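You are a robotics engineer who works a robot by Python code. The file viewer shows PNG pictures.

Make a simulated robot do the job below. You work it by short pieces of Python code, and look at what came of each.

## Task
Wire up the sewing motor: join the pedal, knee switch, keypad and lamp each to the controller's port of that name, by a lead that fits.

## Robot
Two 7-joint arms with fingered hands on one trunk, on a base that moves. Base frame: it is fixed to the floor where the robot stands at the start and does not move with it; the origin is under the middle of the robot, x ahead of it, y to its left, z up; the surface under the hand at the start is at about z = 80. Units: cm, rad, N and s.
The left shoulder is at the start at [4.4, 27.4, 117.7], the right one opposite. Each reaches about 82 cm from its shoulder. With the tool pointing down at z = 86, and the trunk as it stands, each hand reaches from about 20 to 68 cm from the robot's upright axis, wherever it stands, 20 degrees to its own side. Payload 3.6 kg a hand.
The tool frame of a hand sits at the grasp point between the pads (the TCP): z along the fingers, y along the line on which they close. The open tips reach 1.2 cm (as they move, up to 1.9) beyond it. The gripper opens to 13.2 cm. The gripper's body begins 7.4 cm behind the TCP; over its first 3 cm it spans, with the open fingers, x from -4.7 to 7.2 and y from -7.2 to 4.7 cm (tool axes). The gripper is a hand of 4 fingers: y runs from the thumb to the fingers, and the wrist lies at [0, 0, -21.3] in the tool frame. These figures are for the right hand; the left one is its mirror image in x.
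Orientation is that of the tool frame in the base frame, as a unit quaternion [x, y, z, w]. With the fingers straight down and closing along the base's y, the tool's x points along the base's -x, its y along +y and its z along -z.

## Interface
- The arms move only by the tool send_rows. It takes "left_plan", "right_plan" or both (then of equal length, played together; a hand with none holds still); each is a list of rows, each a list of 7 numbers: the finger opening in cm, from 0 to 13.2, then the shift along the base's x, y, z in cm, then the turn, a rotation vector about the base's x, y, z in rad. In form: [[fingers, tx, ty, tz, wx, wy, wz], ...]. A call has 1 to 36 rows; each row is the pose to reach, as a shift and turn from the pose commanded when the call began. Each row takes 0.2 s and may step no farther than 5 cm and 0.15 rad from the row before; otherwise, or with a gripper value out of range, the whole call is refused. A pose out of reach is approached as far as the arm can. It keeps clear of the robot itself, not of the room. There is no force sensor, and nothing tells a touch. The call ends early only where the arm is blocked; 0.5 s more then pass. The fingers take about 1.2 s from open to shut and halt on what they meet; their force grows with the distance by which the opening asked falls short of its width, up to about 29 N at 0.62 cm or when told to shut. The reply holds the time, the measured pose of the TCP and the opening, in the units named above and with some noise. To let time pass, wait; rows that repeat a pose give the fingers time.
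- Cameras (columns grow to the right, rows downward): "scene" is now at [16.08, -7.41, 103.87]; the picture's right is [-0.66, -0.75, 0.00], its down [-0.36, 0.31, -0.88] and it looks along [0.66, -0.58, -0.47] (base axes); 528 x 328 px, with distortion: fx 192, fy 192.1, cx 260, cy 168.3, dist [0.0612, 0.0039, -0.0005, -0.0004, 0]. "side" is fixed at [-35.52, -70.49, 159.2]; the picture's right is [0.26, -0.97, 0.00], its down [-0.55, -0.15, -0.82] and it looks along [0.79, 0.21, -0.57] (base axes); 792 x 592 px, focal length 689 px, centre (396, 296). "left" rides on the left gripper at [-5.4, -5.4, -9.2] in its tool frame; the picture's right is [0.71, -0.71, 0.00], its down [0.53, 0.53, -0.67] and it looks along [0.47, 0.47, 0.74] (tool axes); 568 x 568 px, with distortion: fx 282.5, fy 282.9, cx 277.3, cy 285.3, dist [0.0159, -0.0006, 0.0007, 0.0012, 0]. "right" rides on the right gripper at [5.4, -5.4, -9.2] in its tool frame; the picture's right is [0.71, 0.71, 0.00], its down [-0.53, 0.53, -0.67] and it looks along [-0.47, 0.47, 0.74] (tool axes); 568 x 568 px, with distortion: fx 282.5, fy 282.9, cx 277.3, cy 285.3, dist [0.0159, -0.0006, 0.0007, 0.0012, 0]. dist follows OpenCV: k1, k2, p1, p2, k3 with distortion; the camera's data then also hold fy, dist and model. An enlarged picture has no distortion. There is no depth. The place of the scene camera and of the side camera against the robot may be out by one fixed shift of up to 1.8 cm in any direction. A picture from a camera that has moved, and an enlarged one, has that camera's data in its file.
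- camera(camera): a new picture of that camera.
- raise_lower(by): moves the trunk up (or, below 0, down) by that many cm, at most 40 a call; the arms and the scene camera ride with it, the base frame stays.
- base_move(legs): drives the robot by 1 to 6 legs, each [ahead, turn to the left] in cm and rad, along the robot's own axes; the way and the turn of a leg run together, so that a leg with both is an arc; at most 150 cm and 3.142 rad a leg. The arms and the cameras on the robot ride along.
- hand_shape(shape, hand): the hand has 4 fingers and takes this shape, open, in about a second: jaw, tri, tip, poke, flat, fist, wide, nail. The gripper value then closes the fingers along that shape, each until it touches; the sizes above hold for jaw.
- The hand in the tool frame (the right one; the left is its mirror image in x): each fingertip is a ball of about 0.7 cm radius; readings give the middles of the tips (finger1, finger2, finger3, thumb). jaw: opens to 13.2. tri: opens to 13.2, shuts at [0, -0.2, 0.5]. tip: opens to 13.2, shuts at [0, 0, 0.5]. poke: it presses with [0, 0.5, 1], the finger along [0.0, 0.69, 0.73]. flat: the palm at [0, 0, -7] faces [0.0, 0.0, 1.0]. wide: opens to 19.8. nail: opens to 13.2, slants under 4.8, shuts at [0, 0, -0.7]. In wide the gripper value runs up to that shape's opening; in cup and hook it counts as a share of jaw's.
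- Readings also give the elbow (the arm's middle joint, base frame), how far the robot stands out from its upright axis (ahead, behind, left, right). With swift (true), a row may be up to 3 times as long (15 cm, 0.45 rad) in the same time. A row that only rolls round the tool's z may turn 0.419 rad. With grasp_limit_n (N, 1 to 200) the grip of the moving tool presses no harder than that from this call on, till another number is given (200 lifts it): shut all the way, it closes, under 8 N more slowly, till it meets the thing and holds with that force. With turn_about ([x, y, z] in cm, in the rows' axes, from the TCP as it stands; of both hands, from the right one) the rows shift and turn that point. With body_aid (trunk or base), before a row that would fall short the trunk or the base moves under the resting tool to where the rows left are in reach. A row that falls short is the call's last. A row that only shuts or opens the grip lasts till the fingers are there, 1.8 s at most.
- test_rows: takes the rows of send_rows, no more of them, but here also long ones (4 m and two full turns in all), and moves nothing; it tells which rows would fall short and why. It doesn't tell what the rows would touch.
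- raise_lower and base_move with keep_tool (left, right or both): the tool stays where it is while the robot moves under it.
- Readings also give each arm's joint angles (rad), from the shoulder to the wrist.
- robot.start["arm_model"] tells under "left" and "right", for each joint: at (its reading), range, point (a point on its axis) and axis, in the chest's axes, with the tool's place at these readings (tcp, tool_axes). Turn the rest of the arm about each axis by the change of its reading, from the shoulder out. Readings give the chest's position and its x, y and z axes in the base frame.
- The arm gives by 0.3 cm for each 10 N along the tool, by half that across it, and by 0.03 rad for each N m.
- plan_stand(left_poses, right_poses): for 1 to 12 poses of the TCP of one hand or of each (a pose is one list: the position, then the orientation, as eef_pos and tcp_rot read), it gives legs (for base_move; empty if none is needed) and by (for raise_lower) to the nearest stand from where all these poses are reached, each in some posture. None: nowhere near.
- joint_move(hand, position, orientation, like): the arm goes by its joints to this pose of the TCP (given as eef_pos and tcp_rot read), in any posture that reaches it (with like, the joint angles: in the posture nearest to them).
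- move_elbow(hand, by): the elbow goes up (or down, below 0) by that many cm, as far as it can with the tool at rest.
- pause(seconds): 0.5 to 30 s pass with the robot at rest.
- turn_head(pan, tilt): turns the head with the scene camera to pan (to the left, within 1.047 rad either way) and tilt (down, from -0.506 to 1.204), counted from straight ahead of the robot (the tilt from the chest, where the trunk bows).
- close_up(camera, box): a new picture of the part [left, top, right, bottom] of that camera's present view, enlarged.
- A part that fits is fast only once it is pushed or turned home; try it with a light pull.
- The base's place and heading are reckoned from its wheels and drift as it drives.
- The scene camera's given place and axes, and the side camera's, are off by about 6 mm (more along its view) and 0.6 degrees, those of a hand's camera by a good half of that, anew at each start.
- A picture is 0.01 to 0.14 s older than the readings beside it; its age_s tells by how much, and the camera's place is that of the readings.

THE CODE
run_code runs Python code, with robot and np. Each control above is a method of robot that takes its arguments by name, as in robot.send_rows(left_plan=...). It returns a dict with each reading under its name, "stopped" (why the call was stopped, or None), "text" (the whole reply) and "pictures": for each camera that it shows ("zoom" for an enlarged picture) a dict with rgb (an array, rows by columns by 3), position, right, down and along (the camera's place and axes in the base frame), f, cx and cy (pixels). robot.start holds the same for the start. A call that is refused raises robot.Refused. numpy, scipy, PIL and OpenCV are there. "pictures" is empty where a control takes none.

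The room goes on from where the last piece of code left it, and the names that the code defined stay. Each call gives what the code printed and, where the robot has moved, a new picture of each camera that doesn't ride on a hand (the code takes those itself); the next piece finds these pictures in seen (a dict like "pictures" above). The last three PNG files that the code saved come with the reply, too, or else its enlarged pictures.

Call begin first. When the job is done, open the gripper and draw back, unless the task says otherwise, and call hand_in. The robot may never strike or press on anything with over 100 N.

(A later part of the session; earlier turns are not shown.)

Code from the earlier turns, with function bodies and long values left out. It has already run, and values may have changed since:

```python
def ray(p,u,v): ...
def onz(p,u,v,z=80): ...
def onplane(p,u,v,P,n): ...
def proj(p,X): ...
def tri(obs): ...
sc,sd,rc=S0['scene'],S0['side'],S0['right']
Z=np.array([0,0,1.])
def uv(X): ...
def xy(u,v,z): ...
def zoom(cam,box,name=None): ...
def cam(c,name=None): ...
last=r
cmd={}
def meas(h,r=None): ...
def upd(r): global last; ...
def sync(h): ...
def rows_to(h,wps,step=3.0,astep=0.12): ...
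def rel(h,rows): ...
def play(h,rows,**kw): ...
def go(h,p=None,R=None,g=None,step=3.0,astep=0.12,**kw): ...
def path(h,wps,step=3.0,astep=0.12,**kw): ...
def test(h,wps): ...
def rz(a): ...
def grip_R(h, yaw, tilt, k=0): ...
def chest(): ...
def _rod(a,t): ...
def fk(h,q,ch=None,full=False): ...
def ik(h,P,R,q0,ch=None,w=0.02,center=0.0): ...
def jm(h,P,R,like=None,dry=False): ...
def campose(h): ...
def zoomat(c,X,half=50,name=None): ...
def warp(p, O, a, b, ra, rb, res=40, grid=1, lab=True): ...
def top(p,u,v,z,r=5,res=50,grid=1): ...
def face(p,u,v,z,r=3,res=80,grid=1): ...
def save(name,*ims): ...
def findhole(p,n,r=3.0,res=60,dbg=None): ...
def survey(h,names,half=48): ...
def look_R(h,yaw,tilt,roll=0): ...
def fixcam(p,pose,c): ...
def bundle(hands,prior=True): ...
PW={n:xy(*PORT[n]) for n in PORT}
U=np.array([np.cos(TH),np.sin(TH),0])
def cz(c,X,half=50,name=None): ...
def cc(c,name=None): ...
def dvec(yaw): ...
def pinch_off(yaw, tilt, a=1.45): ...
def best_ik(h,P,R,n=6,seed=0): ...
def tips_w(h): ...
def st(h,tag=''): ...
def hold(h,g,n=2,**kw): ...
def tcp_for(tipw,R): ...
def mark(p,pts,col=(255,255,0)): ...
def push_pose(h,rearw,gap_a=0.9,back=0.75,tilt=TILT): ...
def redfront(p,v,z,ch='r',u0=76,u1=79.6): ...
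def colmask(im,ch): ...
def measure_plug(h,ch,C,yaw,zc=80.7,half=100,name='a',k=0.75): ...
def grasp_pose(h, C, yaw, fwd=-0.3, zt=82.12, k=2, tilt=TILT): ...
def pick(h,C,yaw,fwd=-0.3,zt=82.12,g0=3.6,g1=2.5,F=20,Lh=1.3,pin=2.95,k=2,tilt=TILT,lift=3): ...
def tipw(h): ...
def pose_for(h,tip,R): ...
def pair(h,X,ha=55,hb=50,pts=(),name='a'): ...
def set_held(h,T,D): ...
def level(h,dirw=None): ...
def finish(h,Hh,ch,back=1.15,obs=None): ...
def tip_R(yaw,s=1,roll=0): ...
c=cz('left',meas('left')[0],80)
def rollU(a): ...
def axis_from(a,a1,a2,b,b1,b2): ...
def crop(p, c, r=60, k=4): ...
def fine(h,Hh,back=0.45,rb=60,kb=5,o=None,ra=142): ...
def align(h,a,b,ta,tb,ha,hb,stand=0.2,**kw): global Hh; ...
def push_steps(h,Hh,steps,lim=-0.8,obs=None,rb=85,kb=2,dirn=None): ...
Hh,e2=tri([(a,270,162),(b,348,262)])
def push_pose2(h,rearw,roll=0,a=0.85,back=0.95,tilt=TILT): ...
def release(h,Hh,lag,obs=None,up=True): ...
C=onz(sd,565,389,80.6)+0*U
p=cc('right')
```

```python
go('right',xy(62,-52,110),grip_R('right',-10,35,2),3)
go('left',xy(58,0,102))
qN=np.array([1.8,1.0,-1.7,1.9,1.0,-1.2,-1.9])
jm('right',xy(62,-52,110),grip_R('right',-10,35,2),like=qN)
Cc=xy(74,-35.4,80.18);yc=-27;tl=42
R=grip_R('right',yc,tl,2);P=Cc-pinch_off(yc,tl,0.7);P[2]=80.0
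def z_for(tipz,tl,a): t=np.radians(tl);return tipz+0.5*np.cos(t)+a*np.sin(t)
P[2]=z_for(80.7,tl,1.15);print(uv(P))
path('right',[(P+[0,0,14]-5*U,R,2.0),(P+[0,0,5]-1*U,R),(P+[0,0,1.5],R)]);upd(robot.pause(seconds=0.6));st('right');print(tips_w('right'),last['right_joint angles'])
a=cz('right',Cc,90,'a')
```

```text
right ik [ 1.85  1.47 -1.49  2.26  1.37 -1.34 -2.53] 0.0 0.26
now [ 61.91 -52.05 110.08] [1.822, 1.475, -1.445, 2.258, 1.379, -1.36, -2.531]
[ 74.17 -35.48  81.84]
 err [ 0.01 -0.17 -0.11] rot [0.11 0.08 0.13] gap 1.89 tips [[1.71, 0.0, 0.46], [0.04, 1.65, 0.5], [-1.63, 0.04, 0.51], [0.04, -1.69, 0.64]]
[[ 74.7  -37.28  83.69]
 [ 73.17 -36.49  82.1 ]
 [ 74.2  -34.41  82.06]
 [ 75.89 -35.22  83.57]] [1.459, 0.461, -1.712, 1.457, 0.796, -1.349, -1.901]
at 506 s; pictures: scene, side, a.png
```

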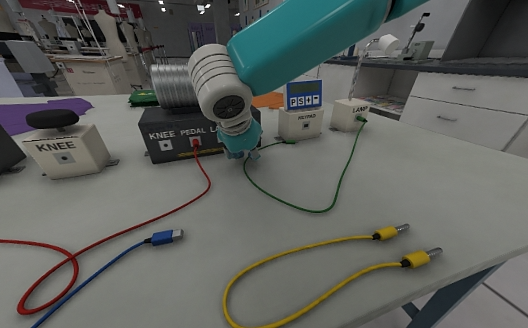

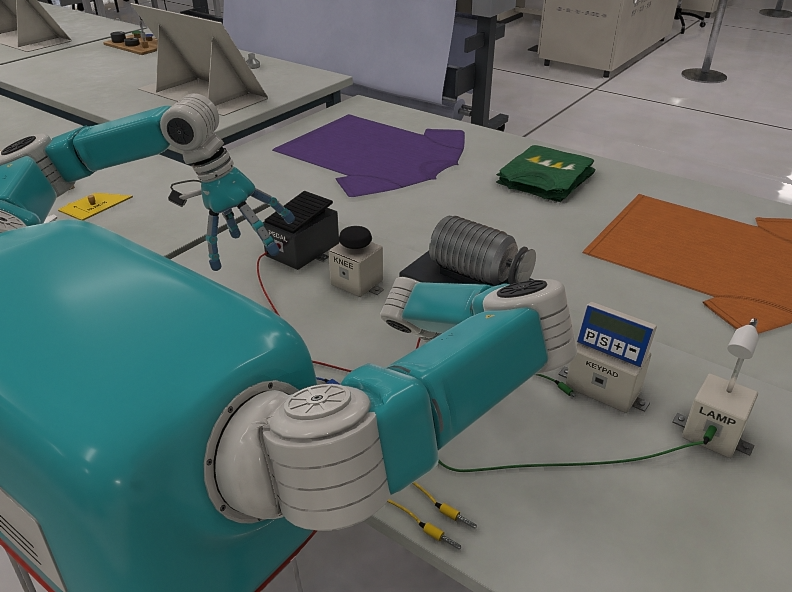

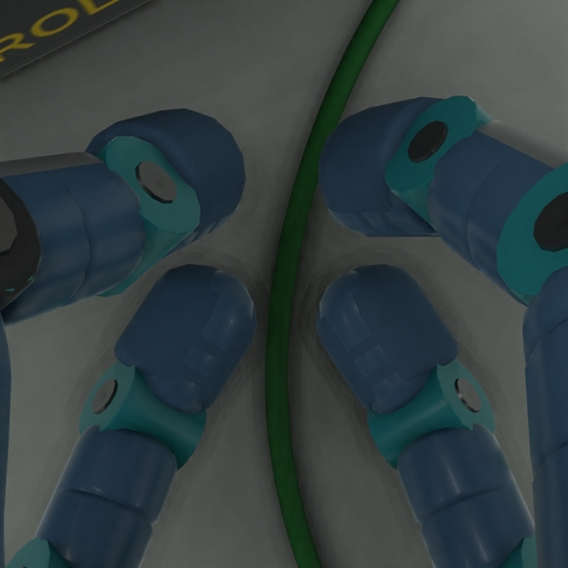

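```python
hold('right',1.1,3);upd(robot.pause(seconds=0.5))
Pq=cmd['right'][0]+0.1*dvec(yc+90)
for tz in (81.0,80.75,80.6,80.45,80.3):
    Pq[2]=z_for(tz,tl,0.85)+0.08;go('right',Pq.copy(),step=0.5);upd(robot.pause(seconds=0.5));e=uv(meas('right')[0]-cmd['right'][0]);print(tz,e,tips_w('right')[1:3,2])
    if e[2]>0.12: break
hold('right',0,4,grasp_limit_n=12);st('right');print(tips_w('right'))
a=cz('right',Cc,90)
go('right',cmd['right'][0]+1.5*Z-1.0*U,step=0.5)
b=cz('right',Cc+1.5*Z-U,90);s=cz('scene',Cc,28);save('a',a['rgb'],b['rgb'],s['rgb'])
```

```text
81.0 [ 0.11  0.14 -0.16] [80.88 80.88]
80.75 [ 0.2   0.04 -0.12] [80.67 80.67]
80.6 [-0.06  0.16 -0.02] [80.67 80.77]
80.45 [-0.07  0.17  0.14] [80.68 80.78]
 err [0.02 0.14 0.25] rot [ 0.11 -0.07  0.17] gap 0.0 tips [[0.63, 0.03, 0.98], [0.07, 0.37, 0.82], [-0.39, 0.06, 0.9], [0.02, -0.62, 0.72]]
[[ 74.89 -36.11  81.27]
 [ 74.44 -35.71  80.97]
 [ 74.67 -35.21  80.84]
 [ 75.16 -35.25  81.49]]
at 517 s; pictures: scene, side, a.png
```

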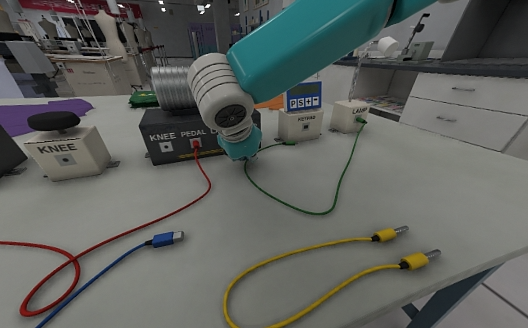

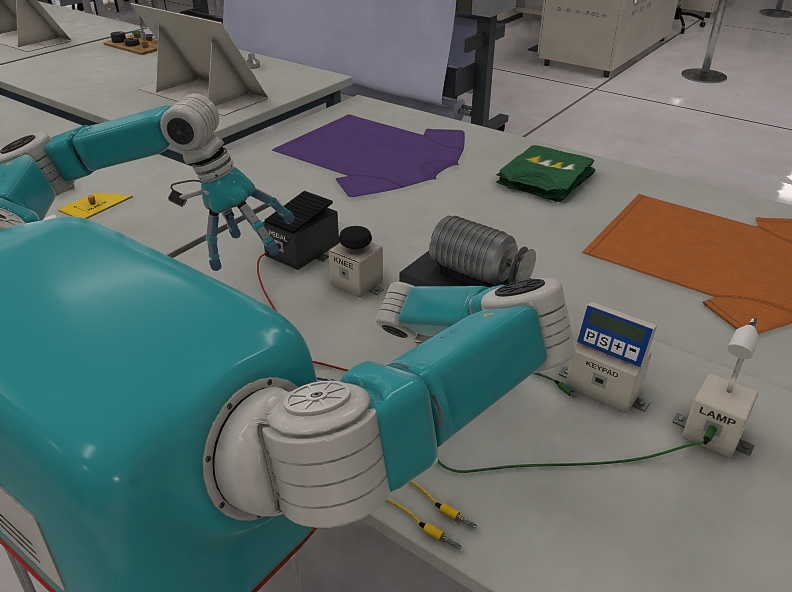

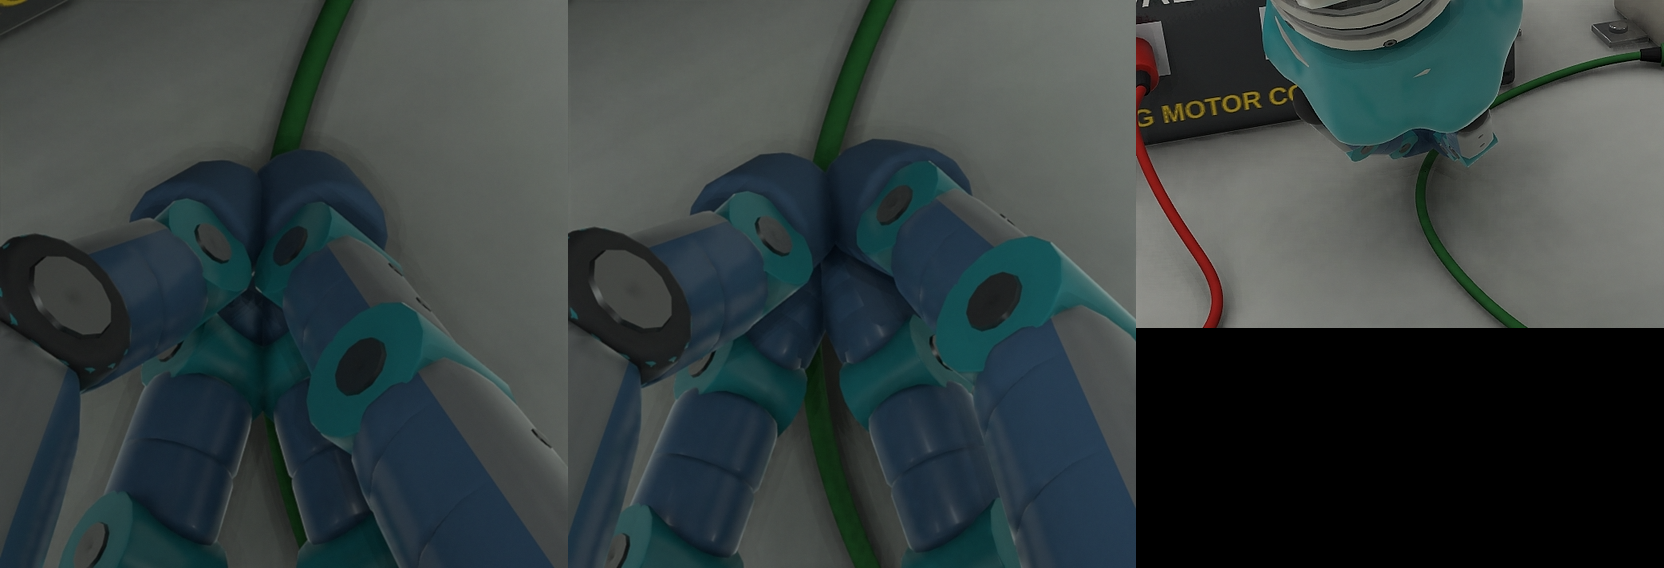

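```python
hold('right',0.5,3);upd(robot.pause(seconds=0.6))
tw=tips_w('right');mid=(tw[1]+tw[2])/2;print(mid)
tgt=np.array([73.4,-35.0]);Pq=cmd['right'][0]+xy(*(tgt-mid[:2]),0)
go('right',Pq.copy());upd(robot.pause(seconds=0.5));e0=uv(meas('right')[0]-cmd['right'][0]);print(e0)
z0=Pq[2]-(mid[2]-81.0)
for dz in (0,-0.15,-0.3,-0.45,-0.6):
    Pq[2]=z0+dz;go('right',Pq.copy(),step=0.5);upd(robot.pause(seconds=0.5));e=uv(meas('right')[0]-cmd['right'][0]);print(dz,e,tips_w('right')[1:3,2])
    if e[2]>0.1: break
s0=cz('scene',xy(72,-42,80.5),55)
go('right',cmd['right'][0]+xy(-3.5,1.0,0),step=0.4);st('right')
s=cz('scene',xy(72,-42,80.5),55);a=cz('right',xy(73,-37,80.3),200);save('a',np.vstack([s0['rgb'],s['rgb']]),a['rgb'])
```

```text
[ 73.13 -35.18  81.95]
[ 0.07  0.08 -0.14]
0 [ 0.13  0.05 -0.02] [81.23 81.17]
-0.15 [ 0.12  0.08 -0.07] [81.03 80.97]
-0.3 [-0.04  0.17 -0.11] [80.84 80.78]
-0.45 [ 0.07  0.06 -0.07] [80.73 80.67]
-0.6 [0.08 0.09 0.06] [80.76 80.67]
 err [ 0.17 -0.02  0.09] rot [-0.05 -0.1   0.05] gap 0.48 tips [[1.02, -0.04, 0.65], [-0.03, 0.79, 0.53], [-0.91, 0.01, 0.48], [-0.05, -1.03, 0.46]]
at 530 s; pictures: scene, side, a.png
```

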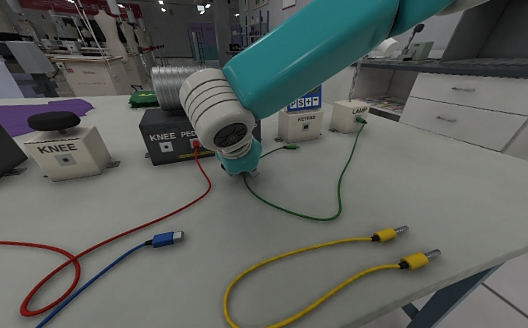

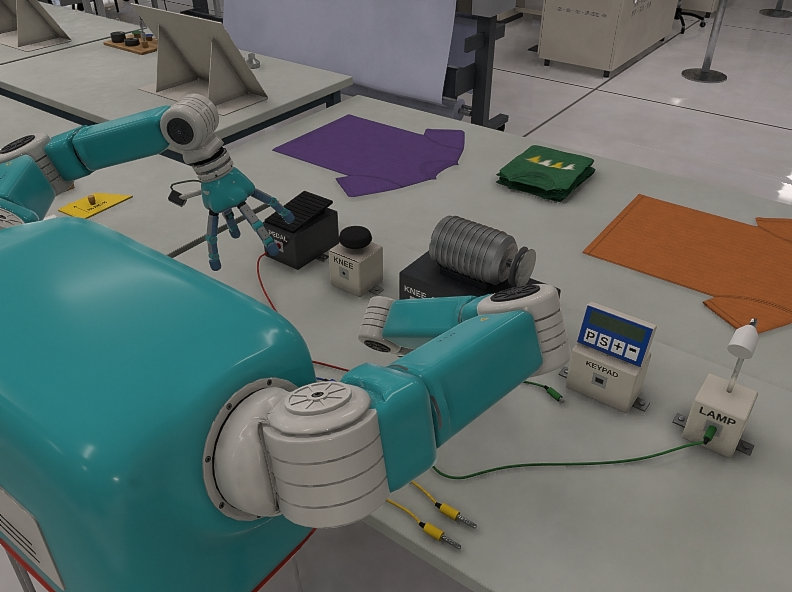

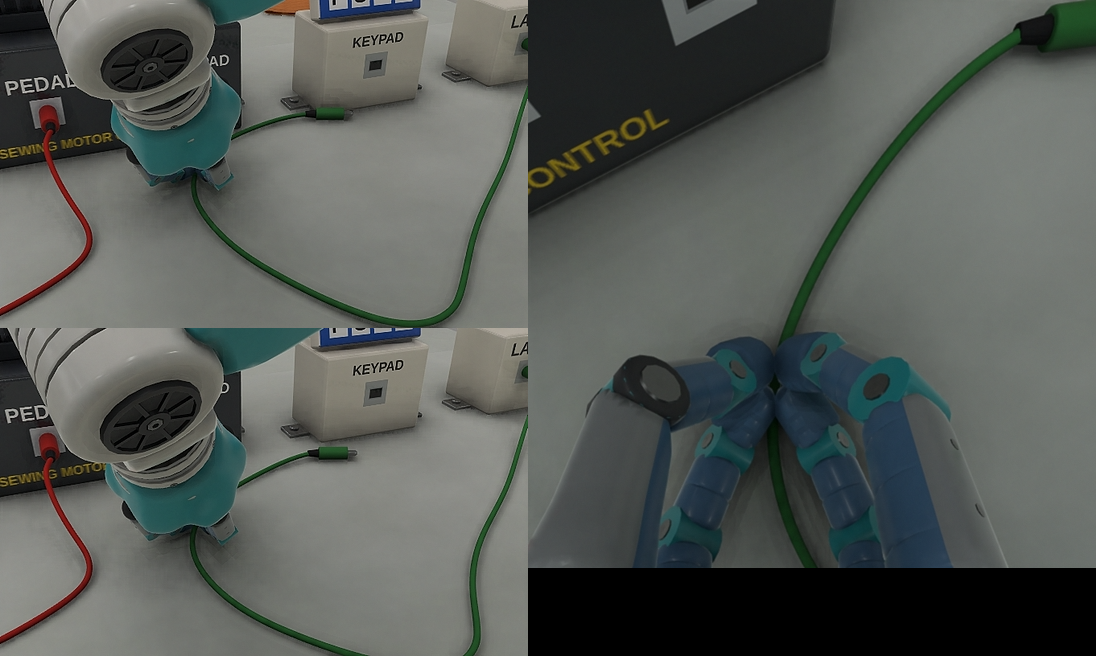

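```python
go('right',cmd['right'][0]+xy(-6.5,4.0,0),step=0.5);st('right')
go('right',cmd['right'][0]+3*Z,step=1.0)
go('right',xy(63,-42,92),grip_R('right',-40,35,2),13.2);upd(robot.pause(seconds=0.8))
p=cc('right');save('b',top(p,63,-42,80.3,r=18,res=22,grid=2))
```

```text
err [0.24 0.09 0.22] rot [ 0.03 -0.18  0.1 ] gap 0.53 tips [[1.02, -0.04, 0.65], [-0.03, 0.79, 0.53], [-0.91, 0.01, 0.48], [-0.05, -1.03, 0.46]]
at 536 s; pictures: scene, side, b.png
```

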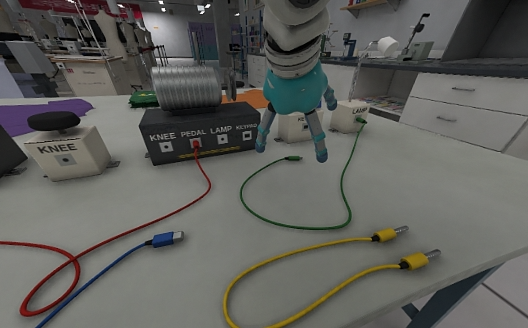

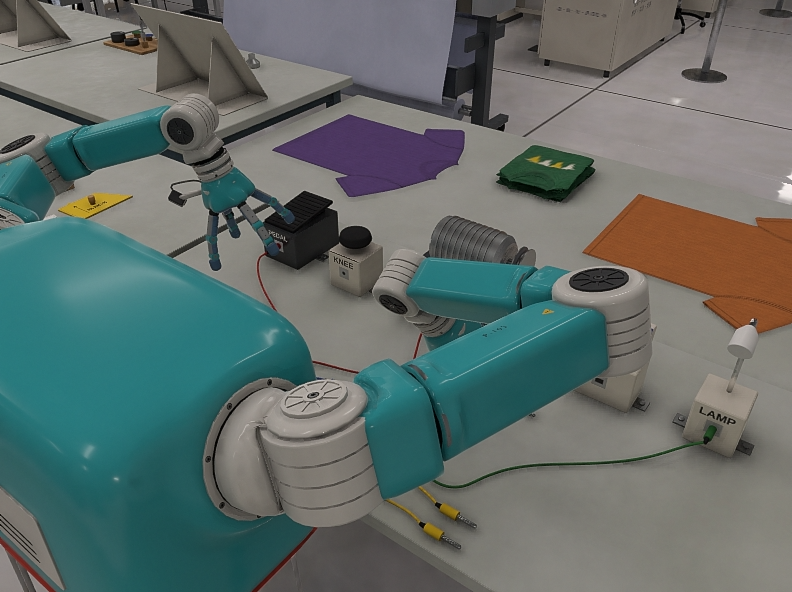

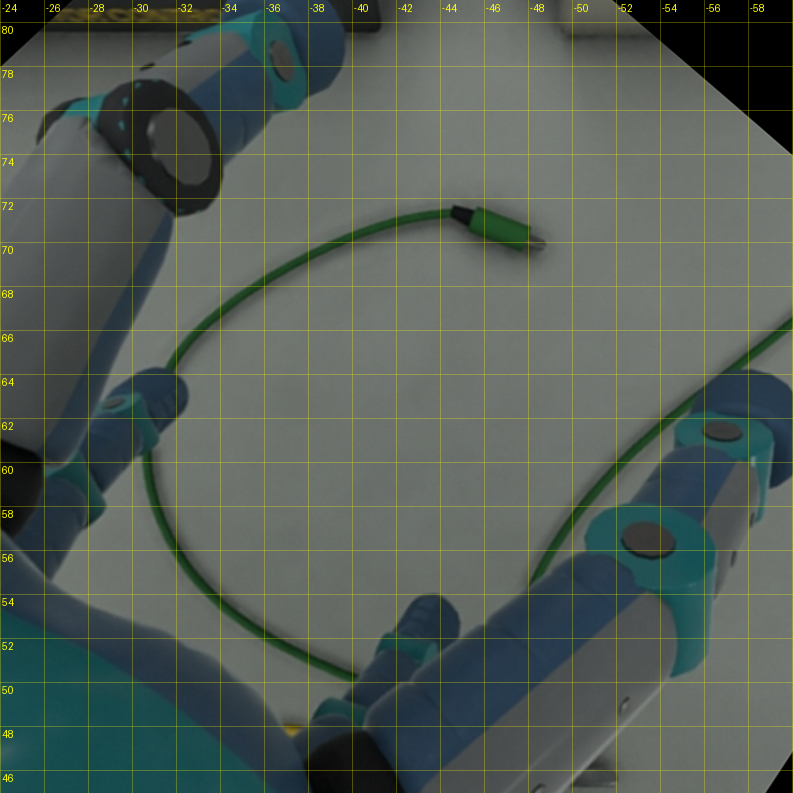

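```python
go('right',xy(66,-47,93),tip_R(-112,1))
upd(robot.hand_shape(shape='tip',hand='right'));cmd['right'][2]=13.2
go('right',xy(70.3,-46.8,86),g=5);upd(robot.pause(seconds=1.0))
Cg,yg=measure_plug('right','g',xy(70.5,-46.7,80.55),-112,zc=80.55,half=90,k=0.7)
print(last['right_joint angles'])
```

```text
centre [ 70.54 -46.47] yaw -109.7 len 2.87 wid 1.26
[1.314, 0.831, -1.354, 1.354, 1.532, -1.368, -1.976]
at 541 s; pictures: scene, side, a.png
```

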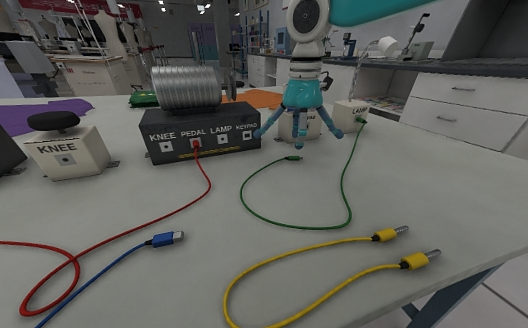

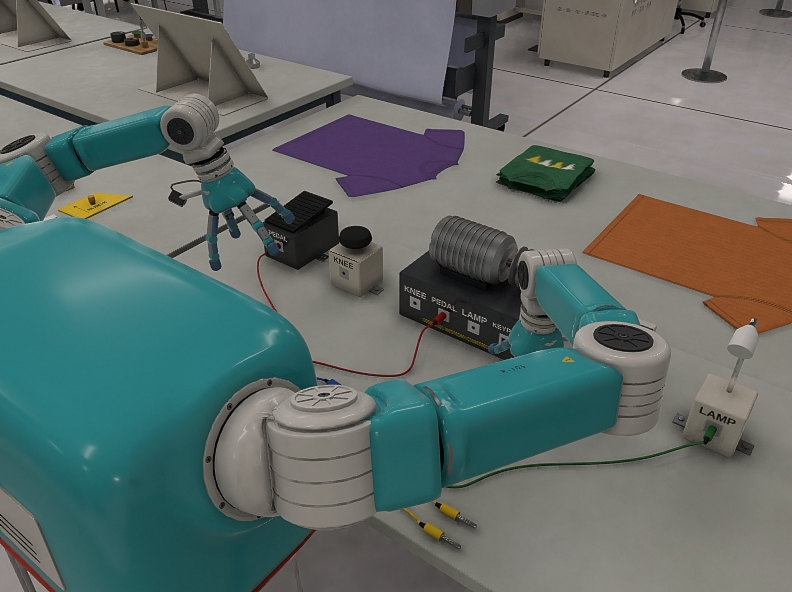

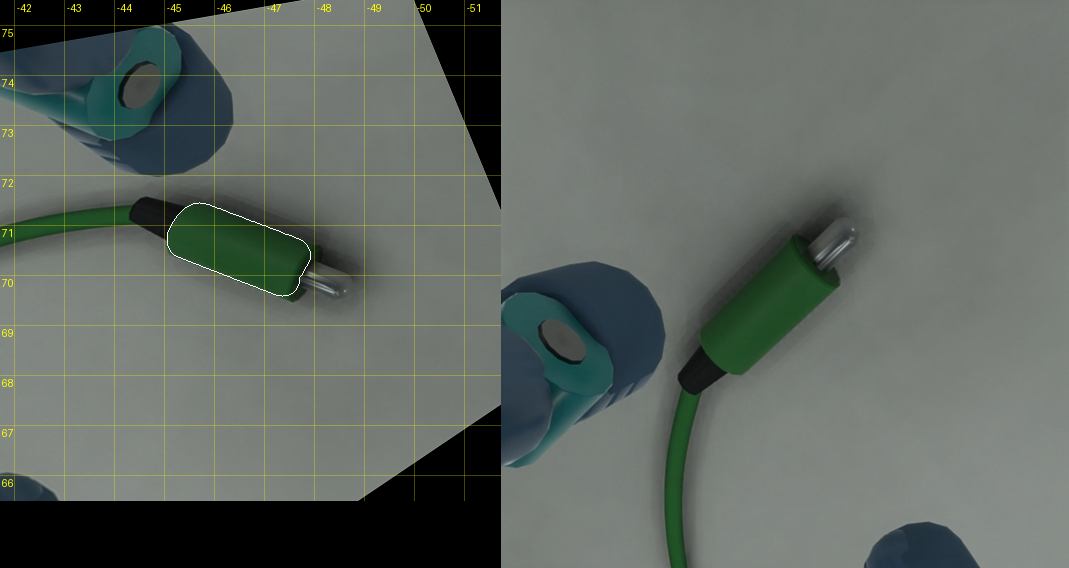

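```python
def tip_pick(h,C,yaw,s,tipz,F=10,g=2.6):
    R=tip_R(yaw,s);P=C.copy();P[2]=tipz+0.5
    go(h,P+[0,0,3],R,g,step=1.5,grasp_limit_n=30);upd(robot.pause(seconds=1.0))
    e=meas(h)[0]-cmd[h][0];go(h,P-0.7*e,step=0.8);upd(robot.pause(seconds=0.5));st(h)
    hold(h,0,4,grasp_limit_n=F);st(h)
    return cmd[h][0][2]
z0=tip_pick('right',Cg+0.1*dvec(yg),yg,1,80.75)
go('right',cmd['right'][0]+1.2*Z,step=0.6)
a=cz('right',meas('right')[0],90)
go('right',xy(68.5,-41.5,z0+1.2),tip_R(-42,1),step=0.6,astep=0.1)
go('right',xy(68.5,-41.5,z0+0.1),step=0.5)
b=cz('right',meas('right')[0],90)
hold('right',1.7,3);upd(robot.pause(seconds=1.5));hold('right',2.8,3,grasp_limit_n=30);upd(robot.pause(seconds=1))
go('right',cmd['right'][0]+5*Z,step=1.0);upd(robot.pause(seconds=1))
c=cz('right',xy(68.5,-41.5,80.5),120);save('a',a['rgb'],b['rgb'],c['rgb'])
```

```text
err [-0.03  0.04 -0.1 ] rot [-0.06 -0.15  0.12] gap 2.54 tips [[9.53, 0.0, -0.8], [0.0, 1.86, 0.53], [-9.09, -0.03, -0.65], [-0.01, -1.9, 0.58]]
 err [-0.04  0.01 -0.14] rot [ 0.1  -0.21  0.01] gap 0.92 tips [[9.01, 0.0, -0.3], [0.0, 0.98, 0.4], [-9.08, -0.01, -0.57], [0.01, -0.78, 0.45]]
short 0.59 0.061 time: 551.1
left_eef_pos: [54.48, -20.48, 102.01]
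left_tcp_rot: [0.938, -0.302, 0.079, 0.152]
left_finger_gap: 13.17
left_shape: jaw
left_fingertips: [[-7.24, 0.01, 0.52], [-0.04, 7.34, 0.5], [7.32, 0.0, 0.5], [0.02, -7.32, 0.61]]
left_joint angles: [1.038, 1.159, -0.646, 2.124, 1.6, -1.545, -0.688]
left_elbow: [48.33, 13.67, 113.14]
right_eef_pos: [49.44, -63.6, 81.69]
right_tcp_rot: [0.838, -0.5
Traceback (most recent call last):
  File "code89", line 11, in <module>
    go('right',xy(68.5,-41.5,z0+0.1),step=0.5)
    ~~^^^^^^^^^^^^^^^^^^^^^^^^^^^^^^^^^^^^^^^^
  File "code8", line 43, in go
    return play(h,rows_to(h,[(p,R,g)],step,astep),**kw)
  File "code8", line 40, in play
    print('short',round(e,2),round(ea,3),r['text'][:400]);sync(h);raise RuntimeError('move fell short')
                                                                  ^^^^^^^^^^^^^^^^^^^^^^^^^^^^^^^^^^^^^
RuntimeError: move fell short
at 551 s; pictures: scene, side, 878_zoom.png
```

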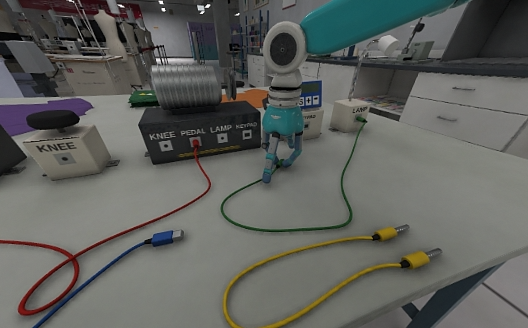

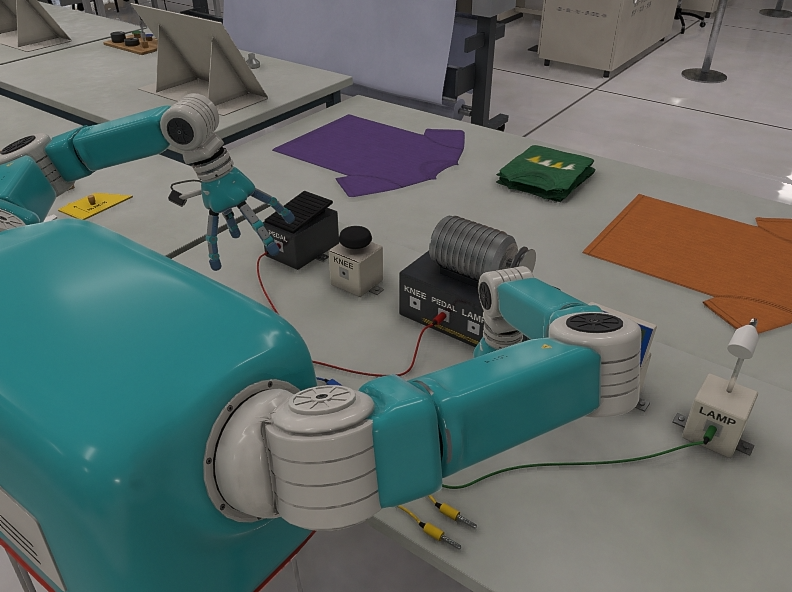

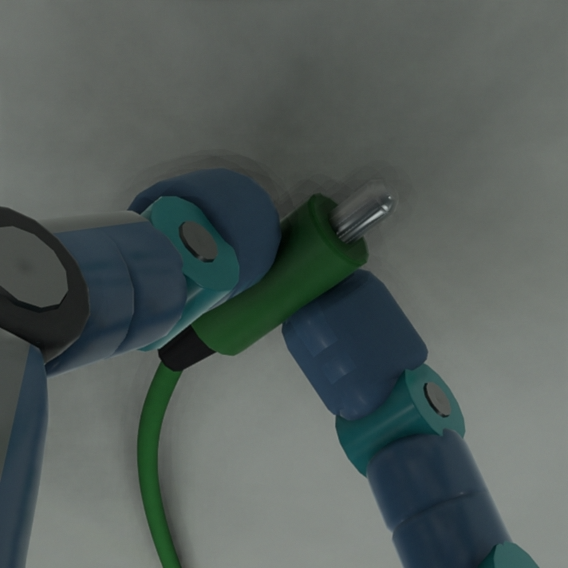

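```python
print(last['text'][330:1300]);print(uv(meas('right')[0]))
b=cz('right',meas('right')[0],90);s=cz('scene',meas('right')[0],28);save('a',b['rgb'],s['rgb'])
```

```text
3.14]
right_eef_pos: [49.44, -63.6, 81.69]
right_tcp_rot: [0.838, -0.546, 0.004, 0.0]
right_finger_gap: 0.83
right_shape: tip
right_fingertips: [[8.39, 0.0, 0.1], [-0.01, 1.0, 0.54], [-7.67, 0.0, 0.4], [0.01, -0.78, 0.45]]
right_joint angles: [1.358, 0.733, -1.52, 1.374, 1.541, -1.232, -3.005]
right_elbow: [24.38, -75.11, 112.55]
right hand out of reach, approached as far as the arm can: row 3 (row 3: joint 7 at its end (1 is at the shoulder); short by 0.3 cm and 0.0 rad)
right joints allow a turn about the tool's z of: [5.934, 0.0]
trunk travel left (down, up): [-42.4, 25.2]
robot x, y, heading: [7.53, -26.42, -0.365]
stands out: [63.2, 25.9, 59.3, 47.0]
chest position: [8.03, -26.58, 114.64]
chest axes: [[0.9338, -0.3564, -0.0299], [0.3566, 0.9343, 0.0], [0.028, -0.0106, 0.9996]]
head pan, tilt: [-0.349, 0.55]
[ 68.75 -41.98  81.69]
at 551 s; pictures: a.png
```

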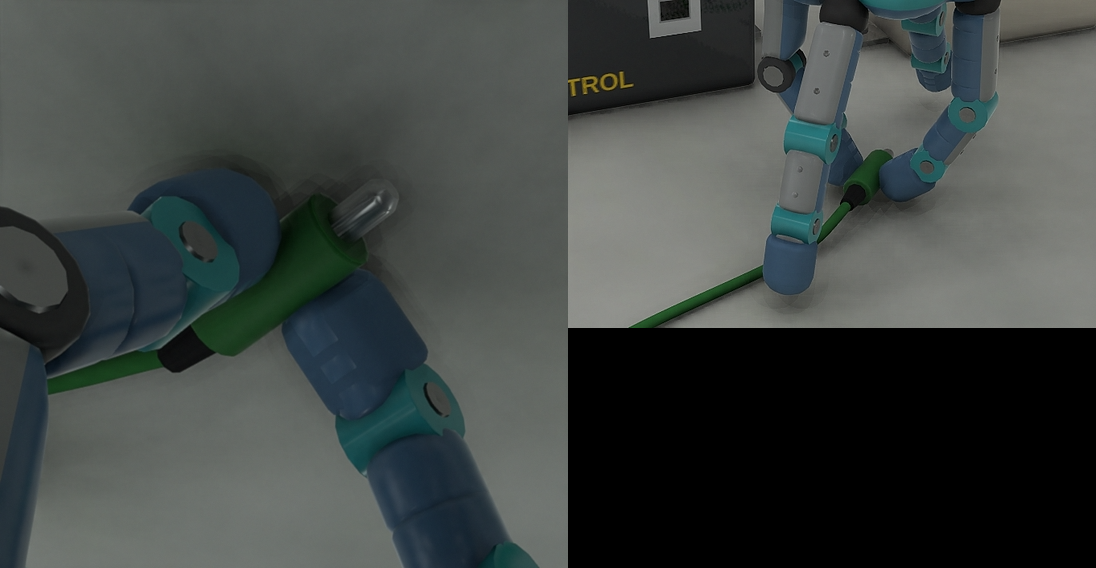

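```python
go('right',xy(68.7,-42,81.42),tip_R(-52,1),step=0.3,astep=0.06);st('right')
hold('right',1.7,3);upd(robot.pause(seconds=1.5));hold('right',2.8,3,grasp_limit_n=30);upd(robot.pause(seconds=1))
go('right',cmd['right'][0]+5*Z,tip_R(-60,1),step=1.0);upd(robot.pause(seconds=1))
Cg,yg=measure_plug('right','g',xy(68.7,-42,80.55),-50,zc=80.55,half=120,k=0.7)
```

```text
err [-0.11  0.07 -0.05] rot [-0.   -0.    0.14] gap 0.83 tips [[8.39, 0.0, 0.1], [-0.01, 1.0, 0.54], [-7.67, 0.0, 0.4], [0.01, -0.78, 0.45]]
centre [ 68.28 -41.89] yaw -60.1 len 2.87 wid 1.27
at 559 s; pictures: scene, side, a.png
```

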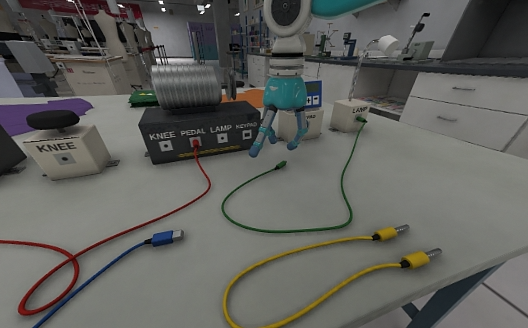

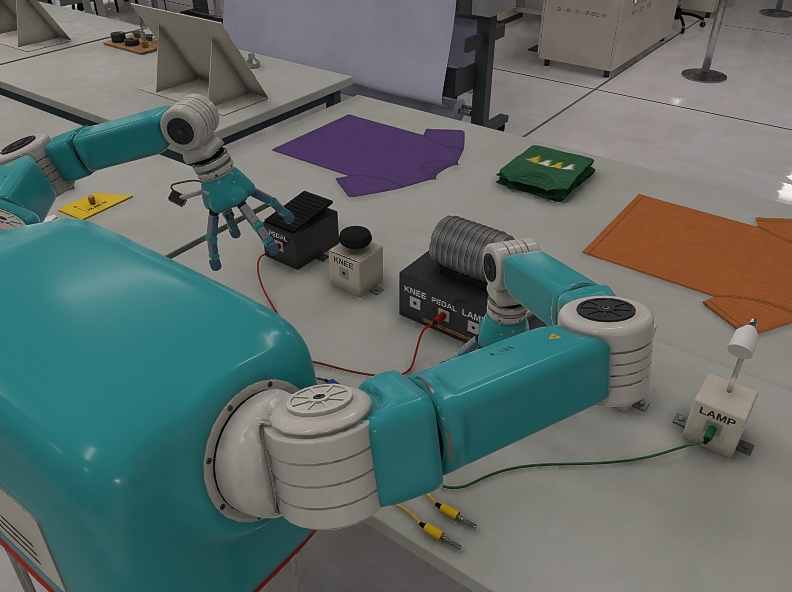

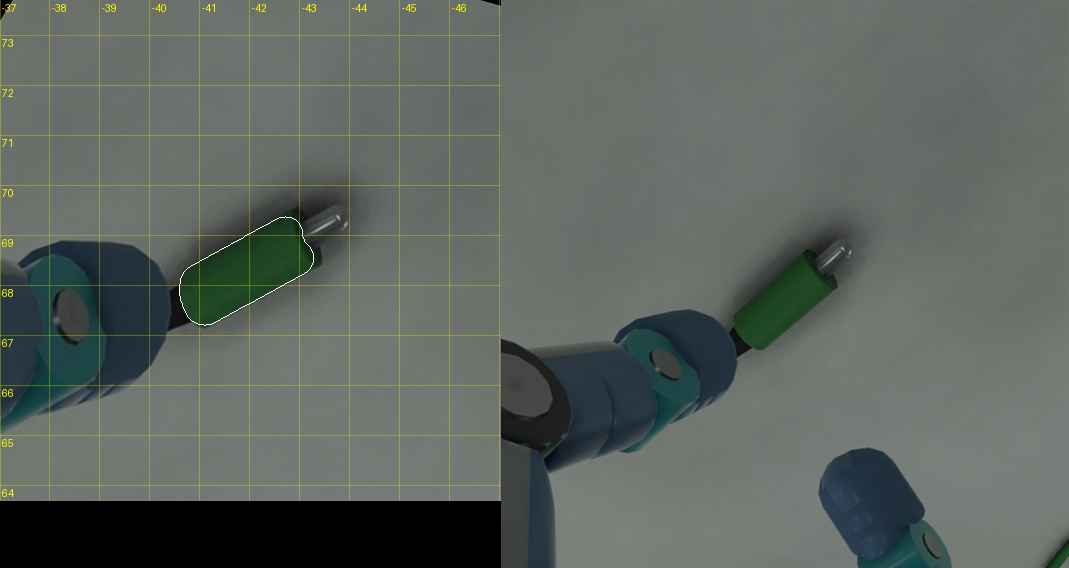

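```python
go('right',xy(64,-42,94),tip_R(-70,1))
upd(robot.hand_shape(shape='jaw',hand='right'));cmd['right'][2]=13.2
P,R=grasp_pose('right',Cg,yg,tilt=56)
path('right',[(P+[0,0,10],R,6),(P+[0,0,4],R)]);upd(robot.pause(seconds=0.8))
Cg,yg=measure_plug('right','g',Cg,yg,zc=80.55,k=0.7,name='b')
pick('right',Cg,yg,fwd=-0.8,zt=81.92,g0=3.0,g1=2.15,F=22,pin=0.93,tilt=56)
```

```text
centre [ 68.49 -42.21] yaw -61.0 len 2.73 wid 1.16
pre err [0.04 0.17 0.11] rot [0.24 0.03 0.1 ] gap 2.13 tips [[1.62, -0.01, 0.44], [-0.05, 1.72, 0.5], [-1.75, 0.01, 0.52], [0.01, -1.71, 0.51]]
[82.74 80.71 80.71 82.75]
shut err [-0.   -0.    0.08] rot [0.21 0.1  0.24] gap 0.4 tips [[0.61, 0.02, 0.53], [-0.04, 1.31, 0.46], [-1.29, 0.02, 0.43], [0.0, -0.16, 0.27]]
up err [-0.02  0.01 -0.22] rot [0.16 0.19 0.19] gap 0.4 tips [[0.61, 0.02, 0.53], [-0.04, 1.31, 0.46], [-1.29, 0.02, 0.43], [0.0, -0.16, 0.27]]
at 573 s; pictures: scene, side, b.png, a.png
```

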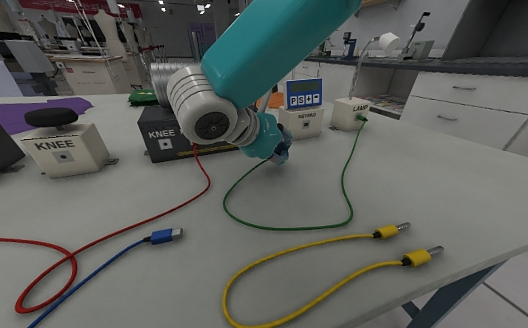

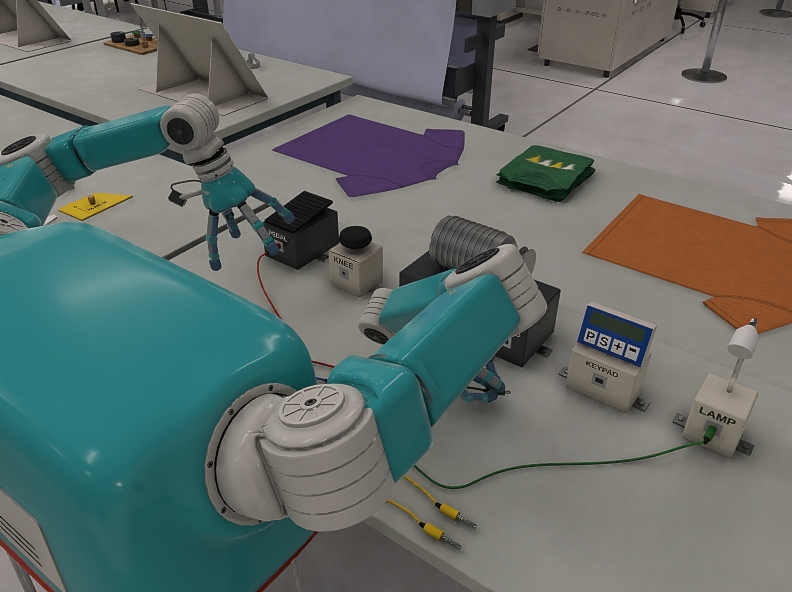

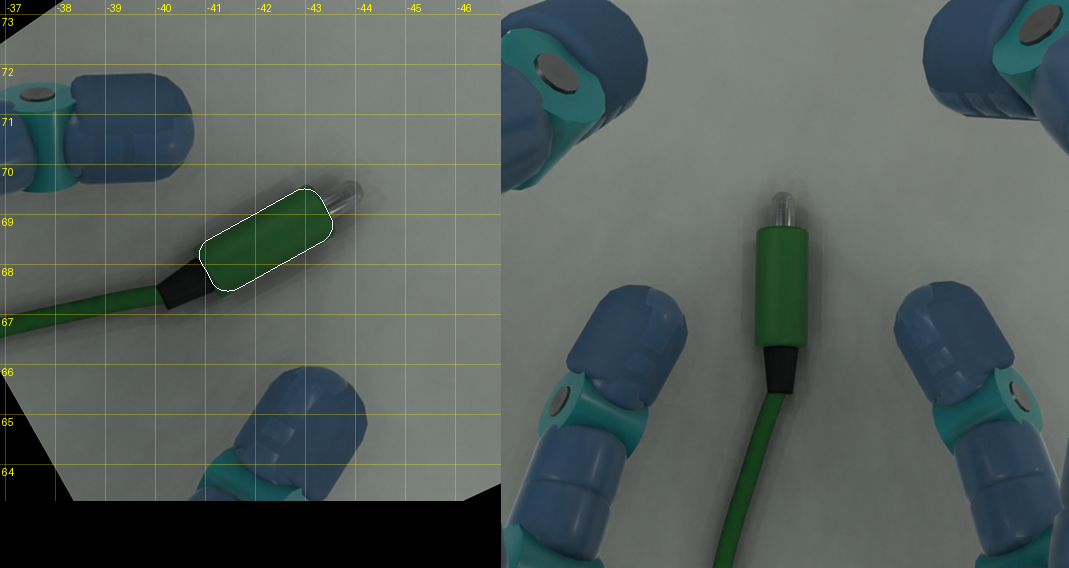

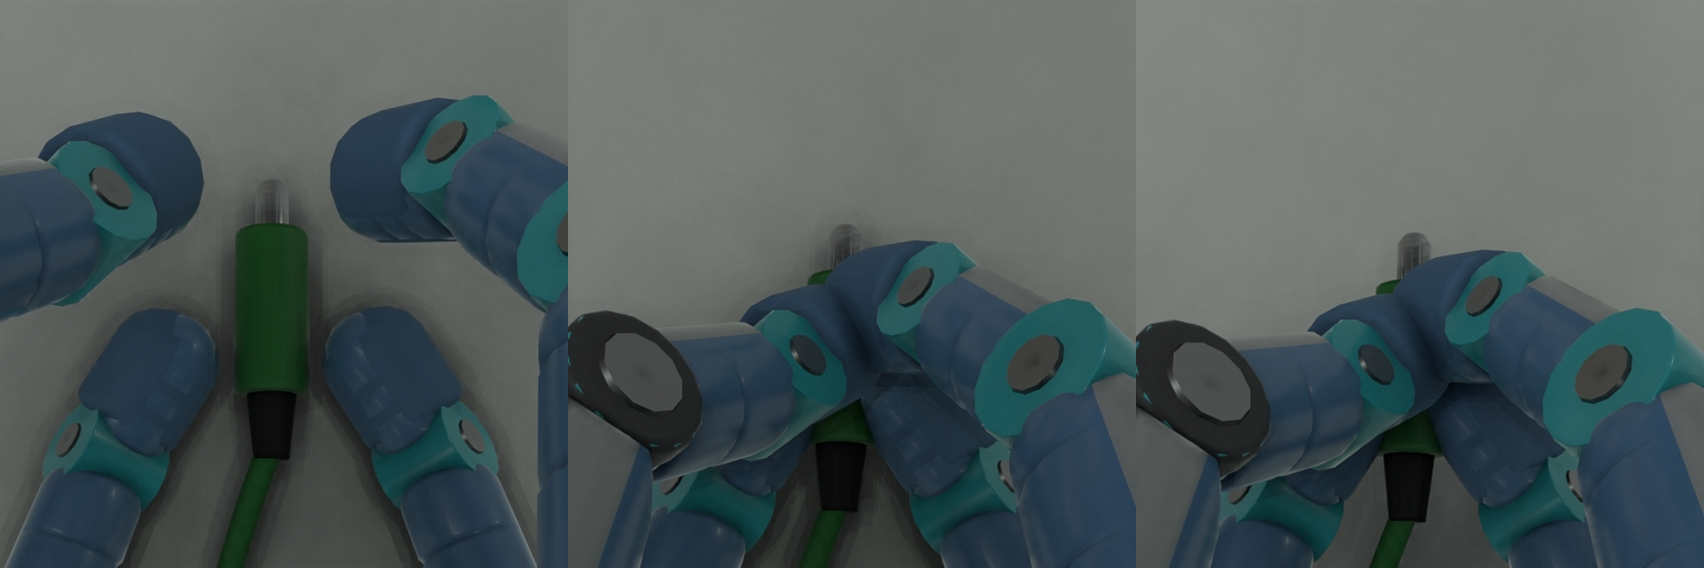

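```python
Rins=grip_R('right',0,56,2)
path('right',[(cmd['right'][0]+2*Z,),(pose_for('right',PW['LAMP']-7*U+1*Z,Rins),Rins),(pose_for('right',PW['LAMP']-2*U,Rins),Rins)],step=1.0,astep=0.08)
Ro=grip_R('left',-78,26,0);Po=xy(68,-11,92)
print(ik('left',Po,Ro,np.array(last['left_joint angles']),center=0.1,w=0.05))
go('left',Po,Ro,step=2);upd(robot.pause(seconds=0.6))
T,D=tipw('right');print(uv(T),last['right_joint angles'])
a,b=pair('right',T-0.5*U,90,48,[PW['LAMP']])
```

```text
(array([ 1.14,  0.77, -0.97,  1.58,  1.5 , -1.27, -1.19]), np.float64(0.00024387964542787983), np.float64(0.7378165070807008))
[ 77.26 -31.11  84.59] [1.721, 0.424, -2.121, 1.669, 0.476, -1.08, -1.639]
at 581 s; pictures: scene, side, a.png
```

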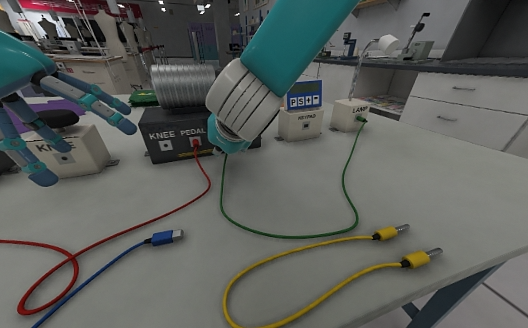

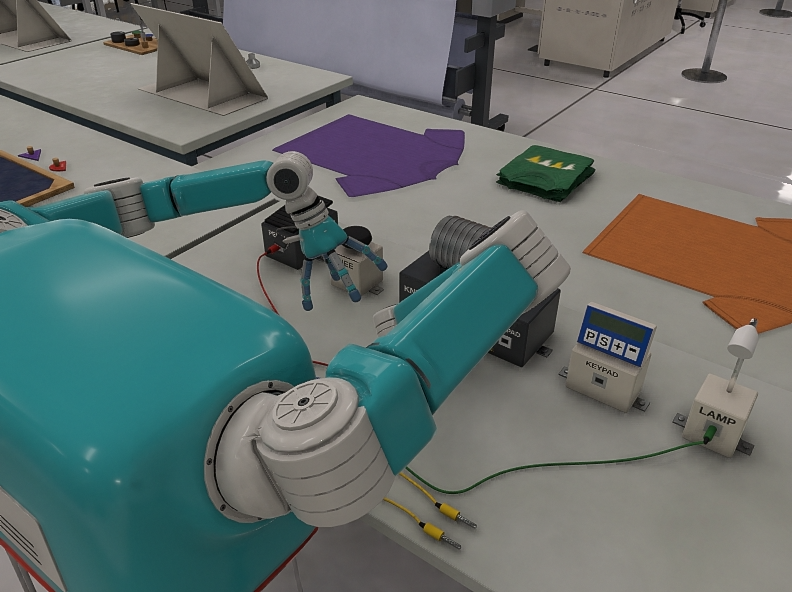

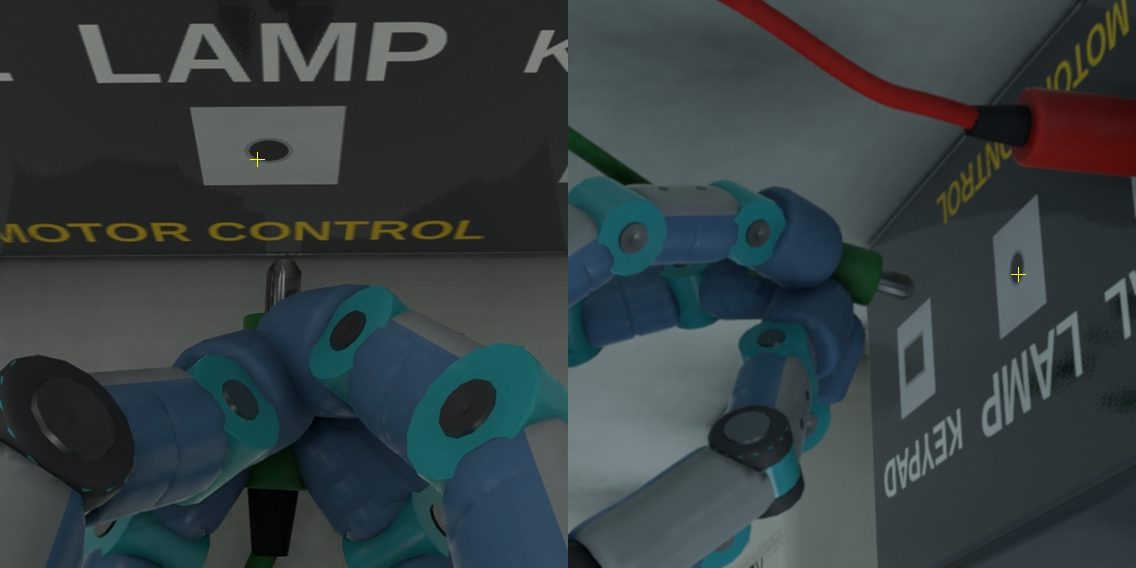

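```python
b2=crop(b,(305,272),70,8);save('a',b2['rgb'])
```

```text
at 581 s; pictures: a.png
```

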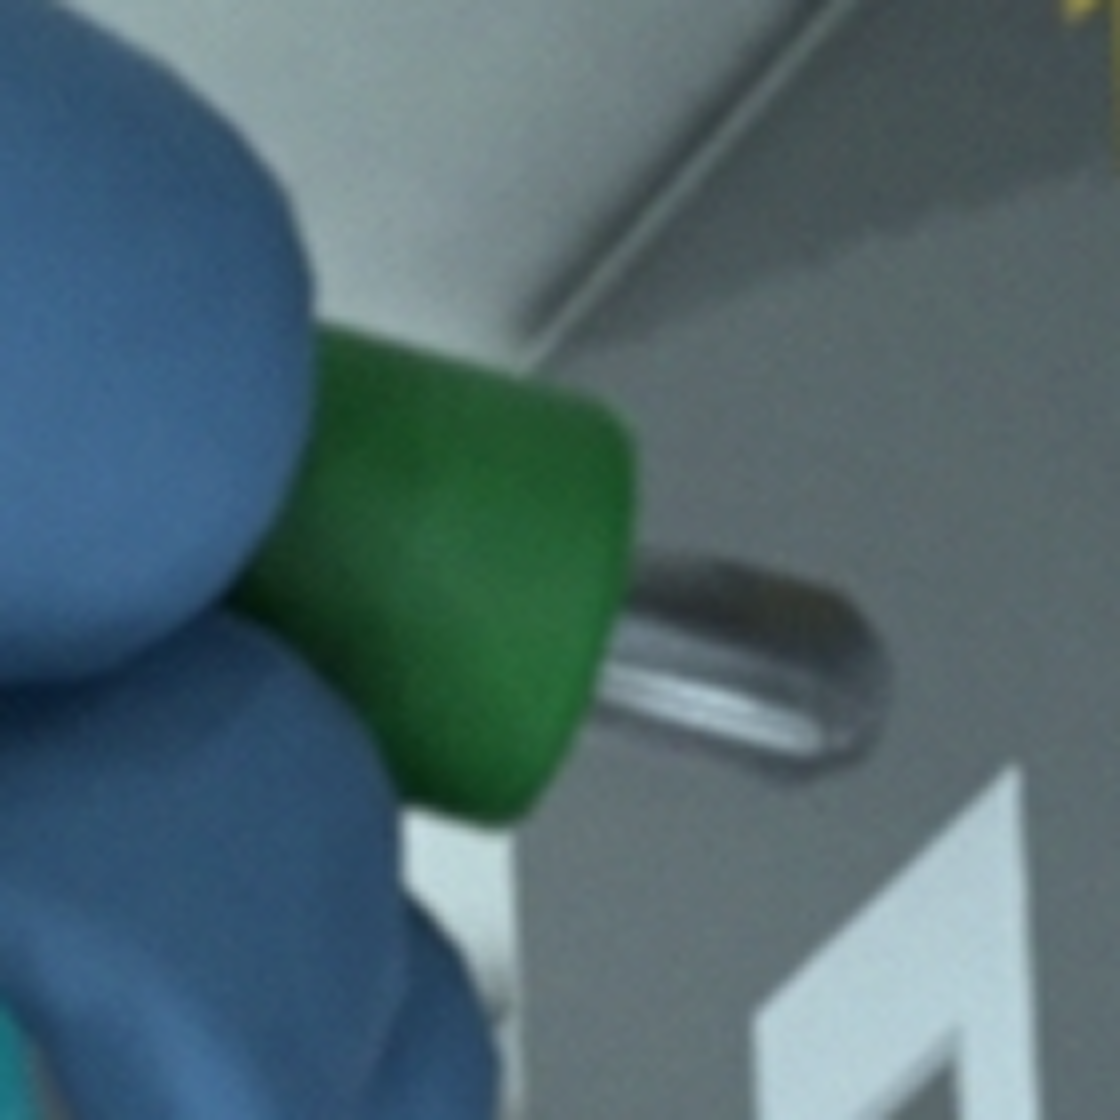

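```python
T,e1=tri([(a,286,264),(b2,872,700)]);Hh,e2=tri([(a,268,150),(b,449,269)]);print(uv(T),e1,uv(Hh),e2)
D=axis_from(a,(286,264),(268,556),b2,(872,700),(372,555));print(uv(D),np.degrees(np.arccos(D@U)))
set_held('right',T,D);Rins=level('right')
e=meas('right')[0]-cmd['right'][0]
go('right',pose_for('right',Hh-2*U,Rins)-0.7*e,Rins,step=0.6,astep=0.05)
go('right',pose_for('right',Hh-0.7*U,Rins)-0.7*e,Rins,step=0.5);upd(robot.pause(seconds=0.6));st('right')
a,b=fine('right',Hh,rb=75,kb=4)
```

```text
[ 77.23 -31.46  84.87] [0.08 0.08] [ 79.53 -31.17  84.34] [0.1 0.1]
[ 0.98 -0.07  0.18] 10.892821875379795
 err [-0.06  0.02  0.12] rot [-0.03  0.13 -0.15] gap 0.33 tips [[0.61, 0.02, 0.53], [-0.04, 1.31, 0.46], [-1.24, 0.02, 0.39], [0.04, 0.0, 0.22]]
b starts at x = 568
at 584 s; pictures: scene, side, a.png
```

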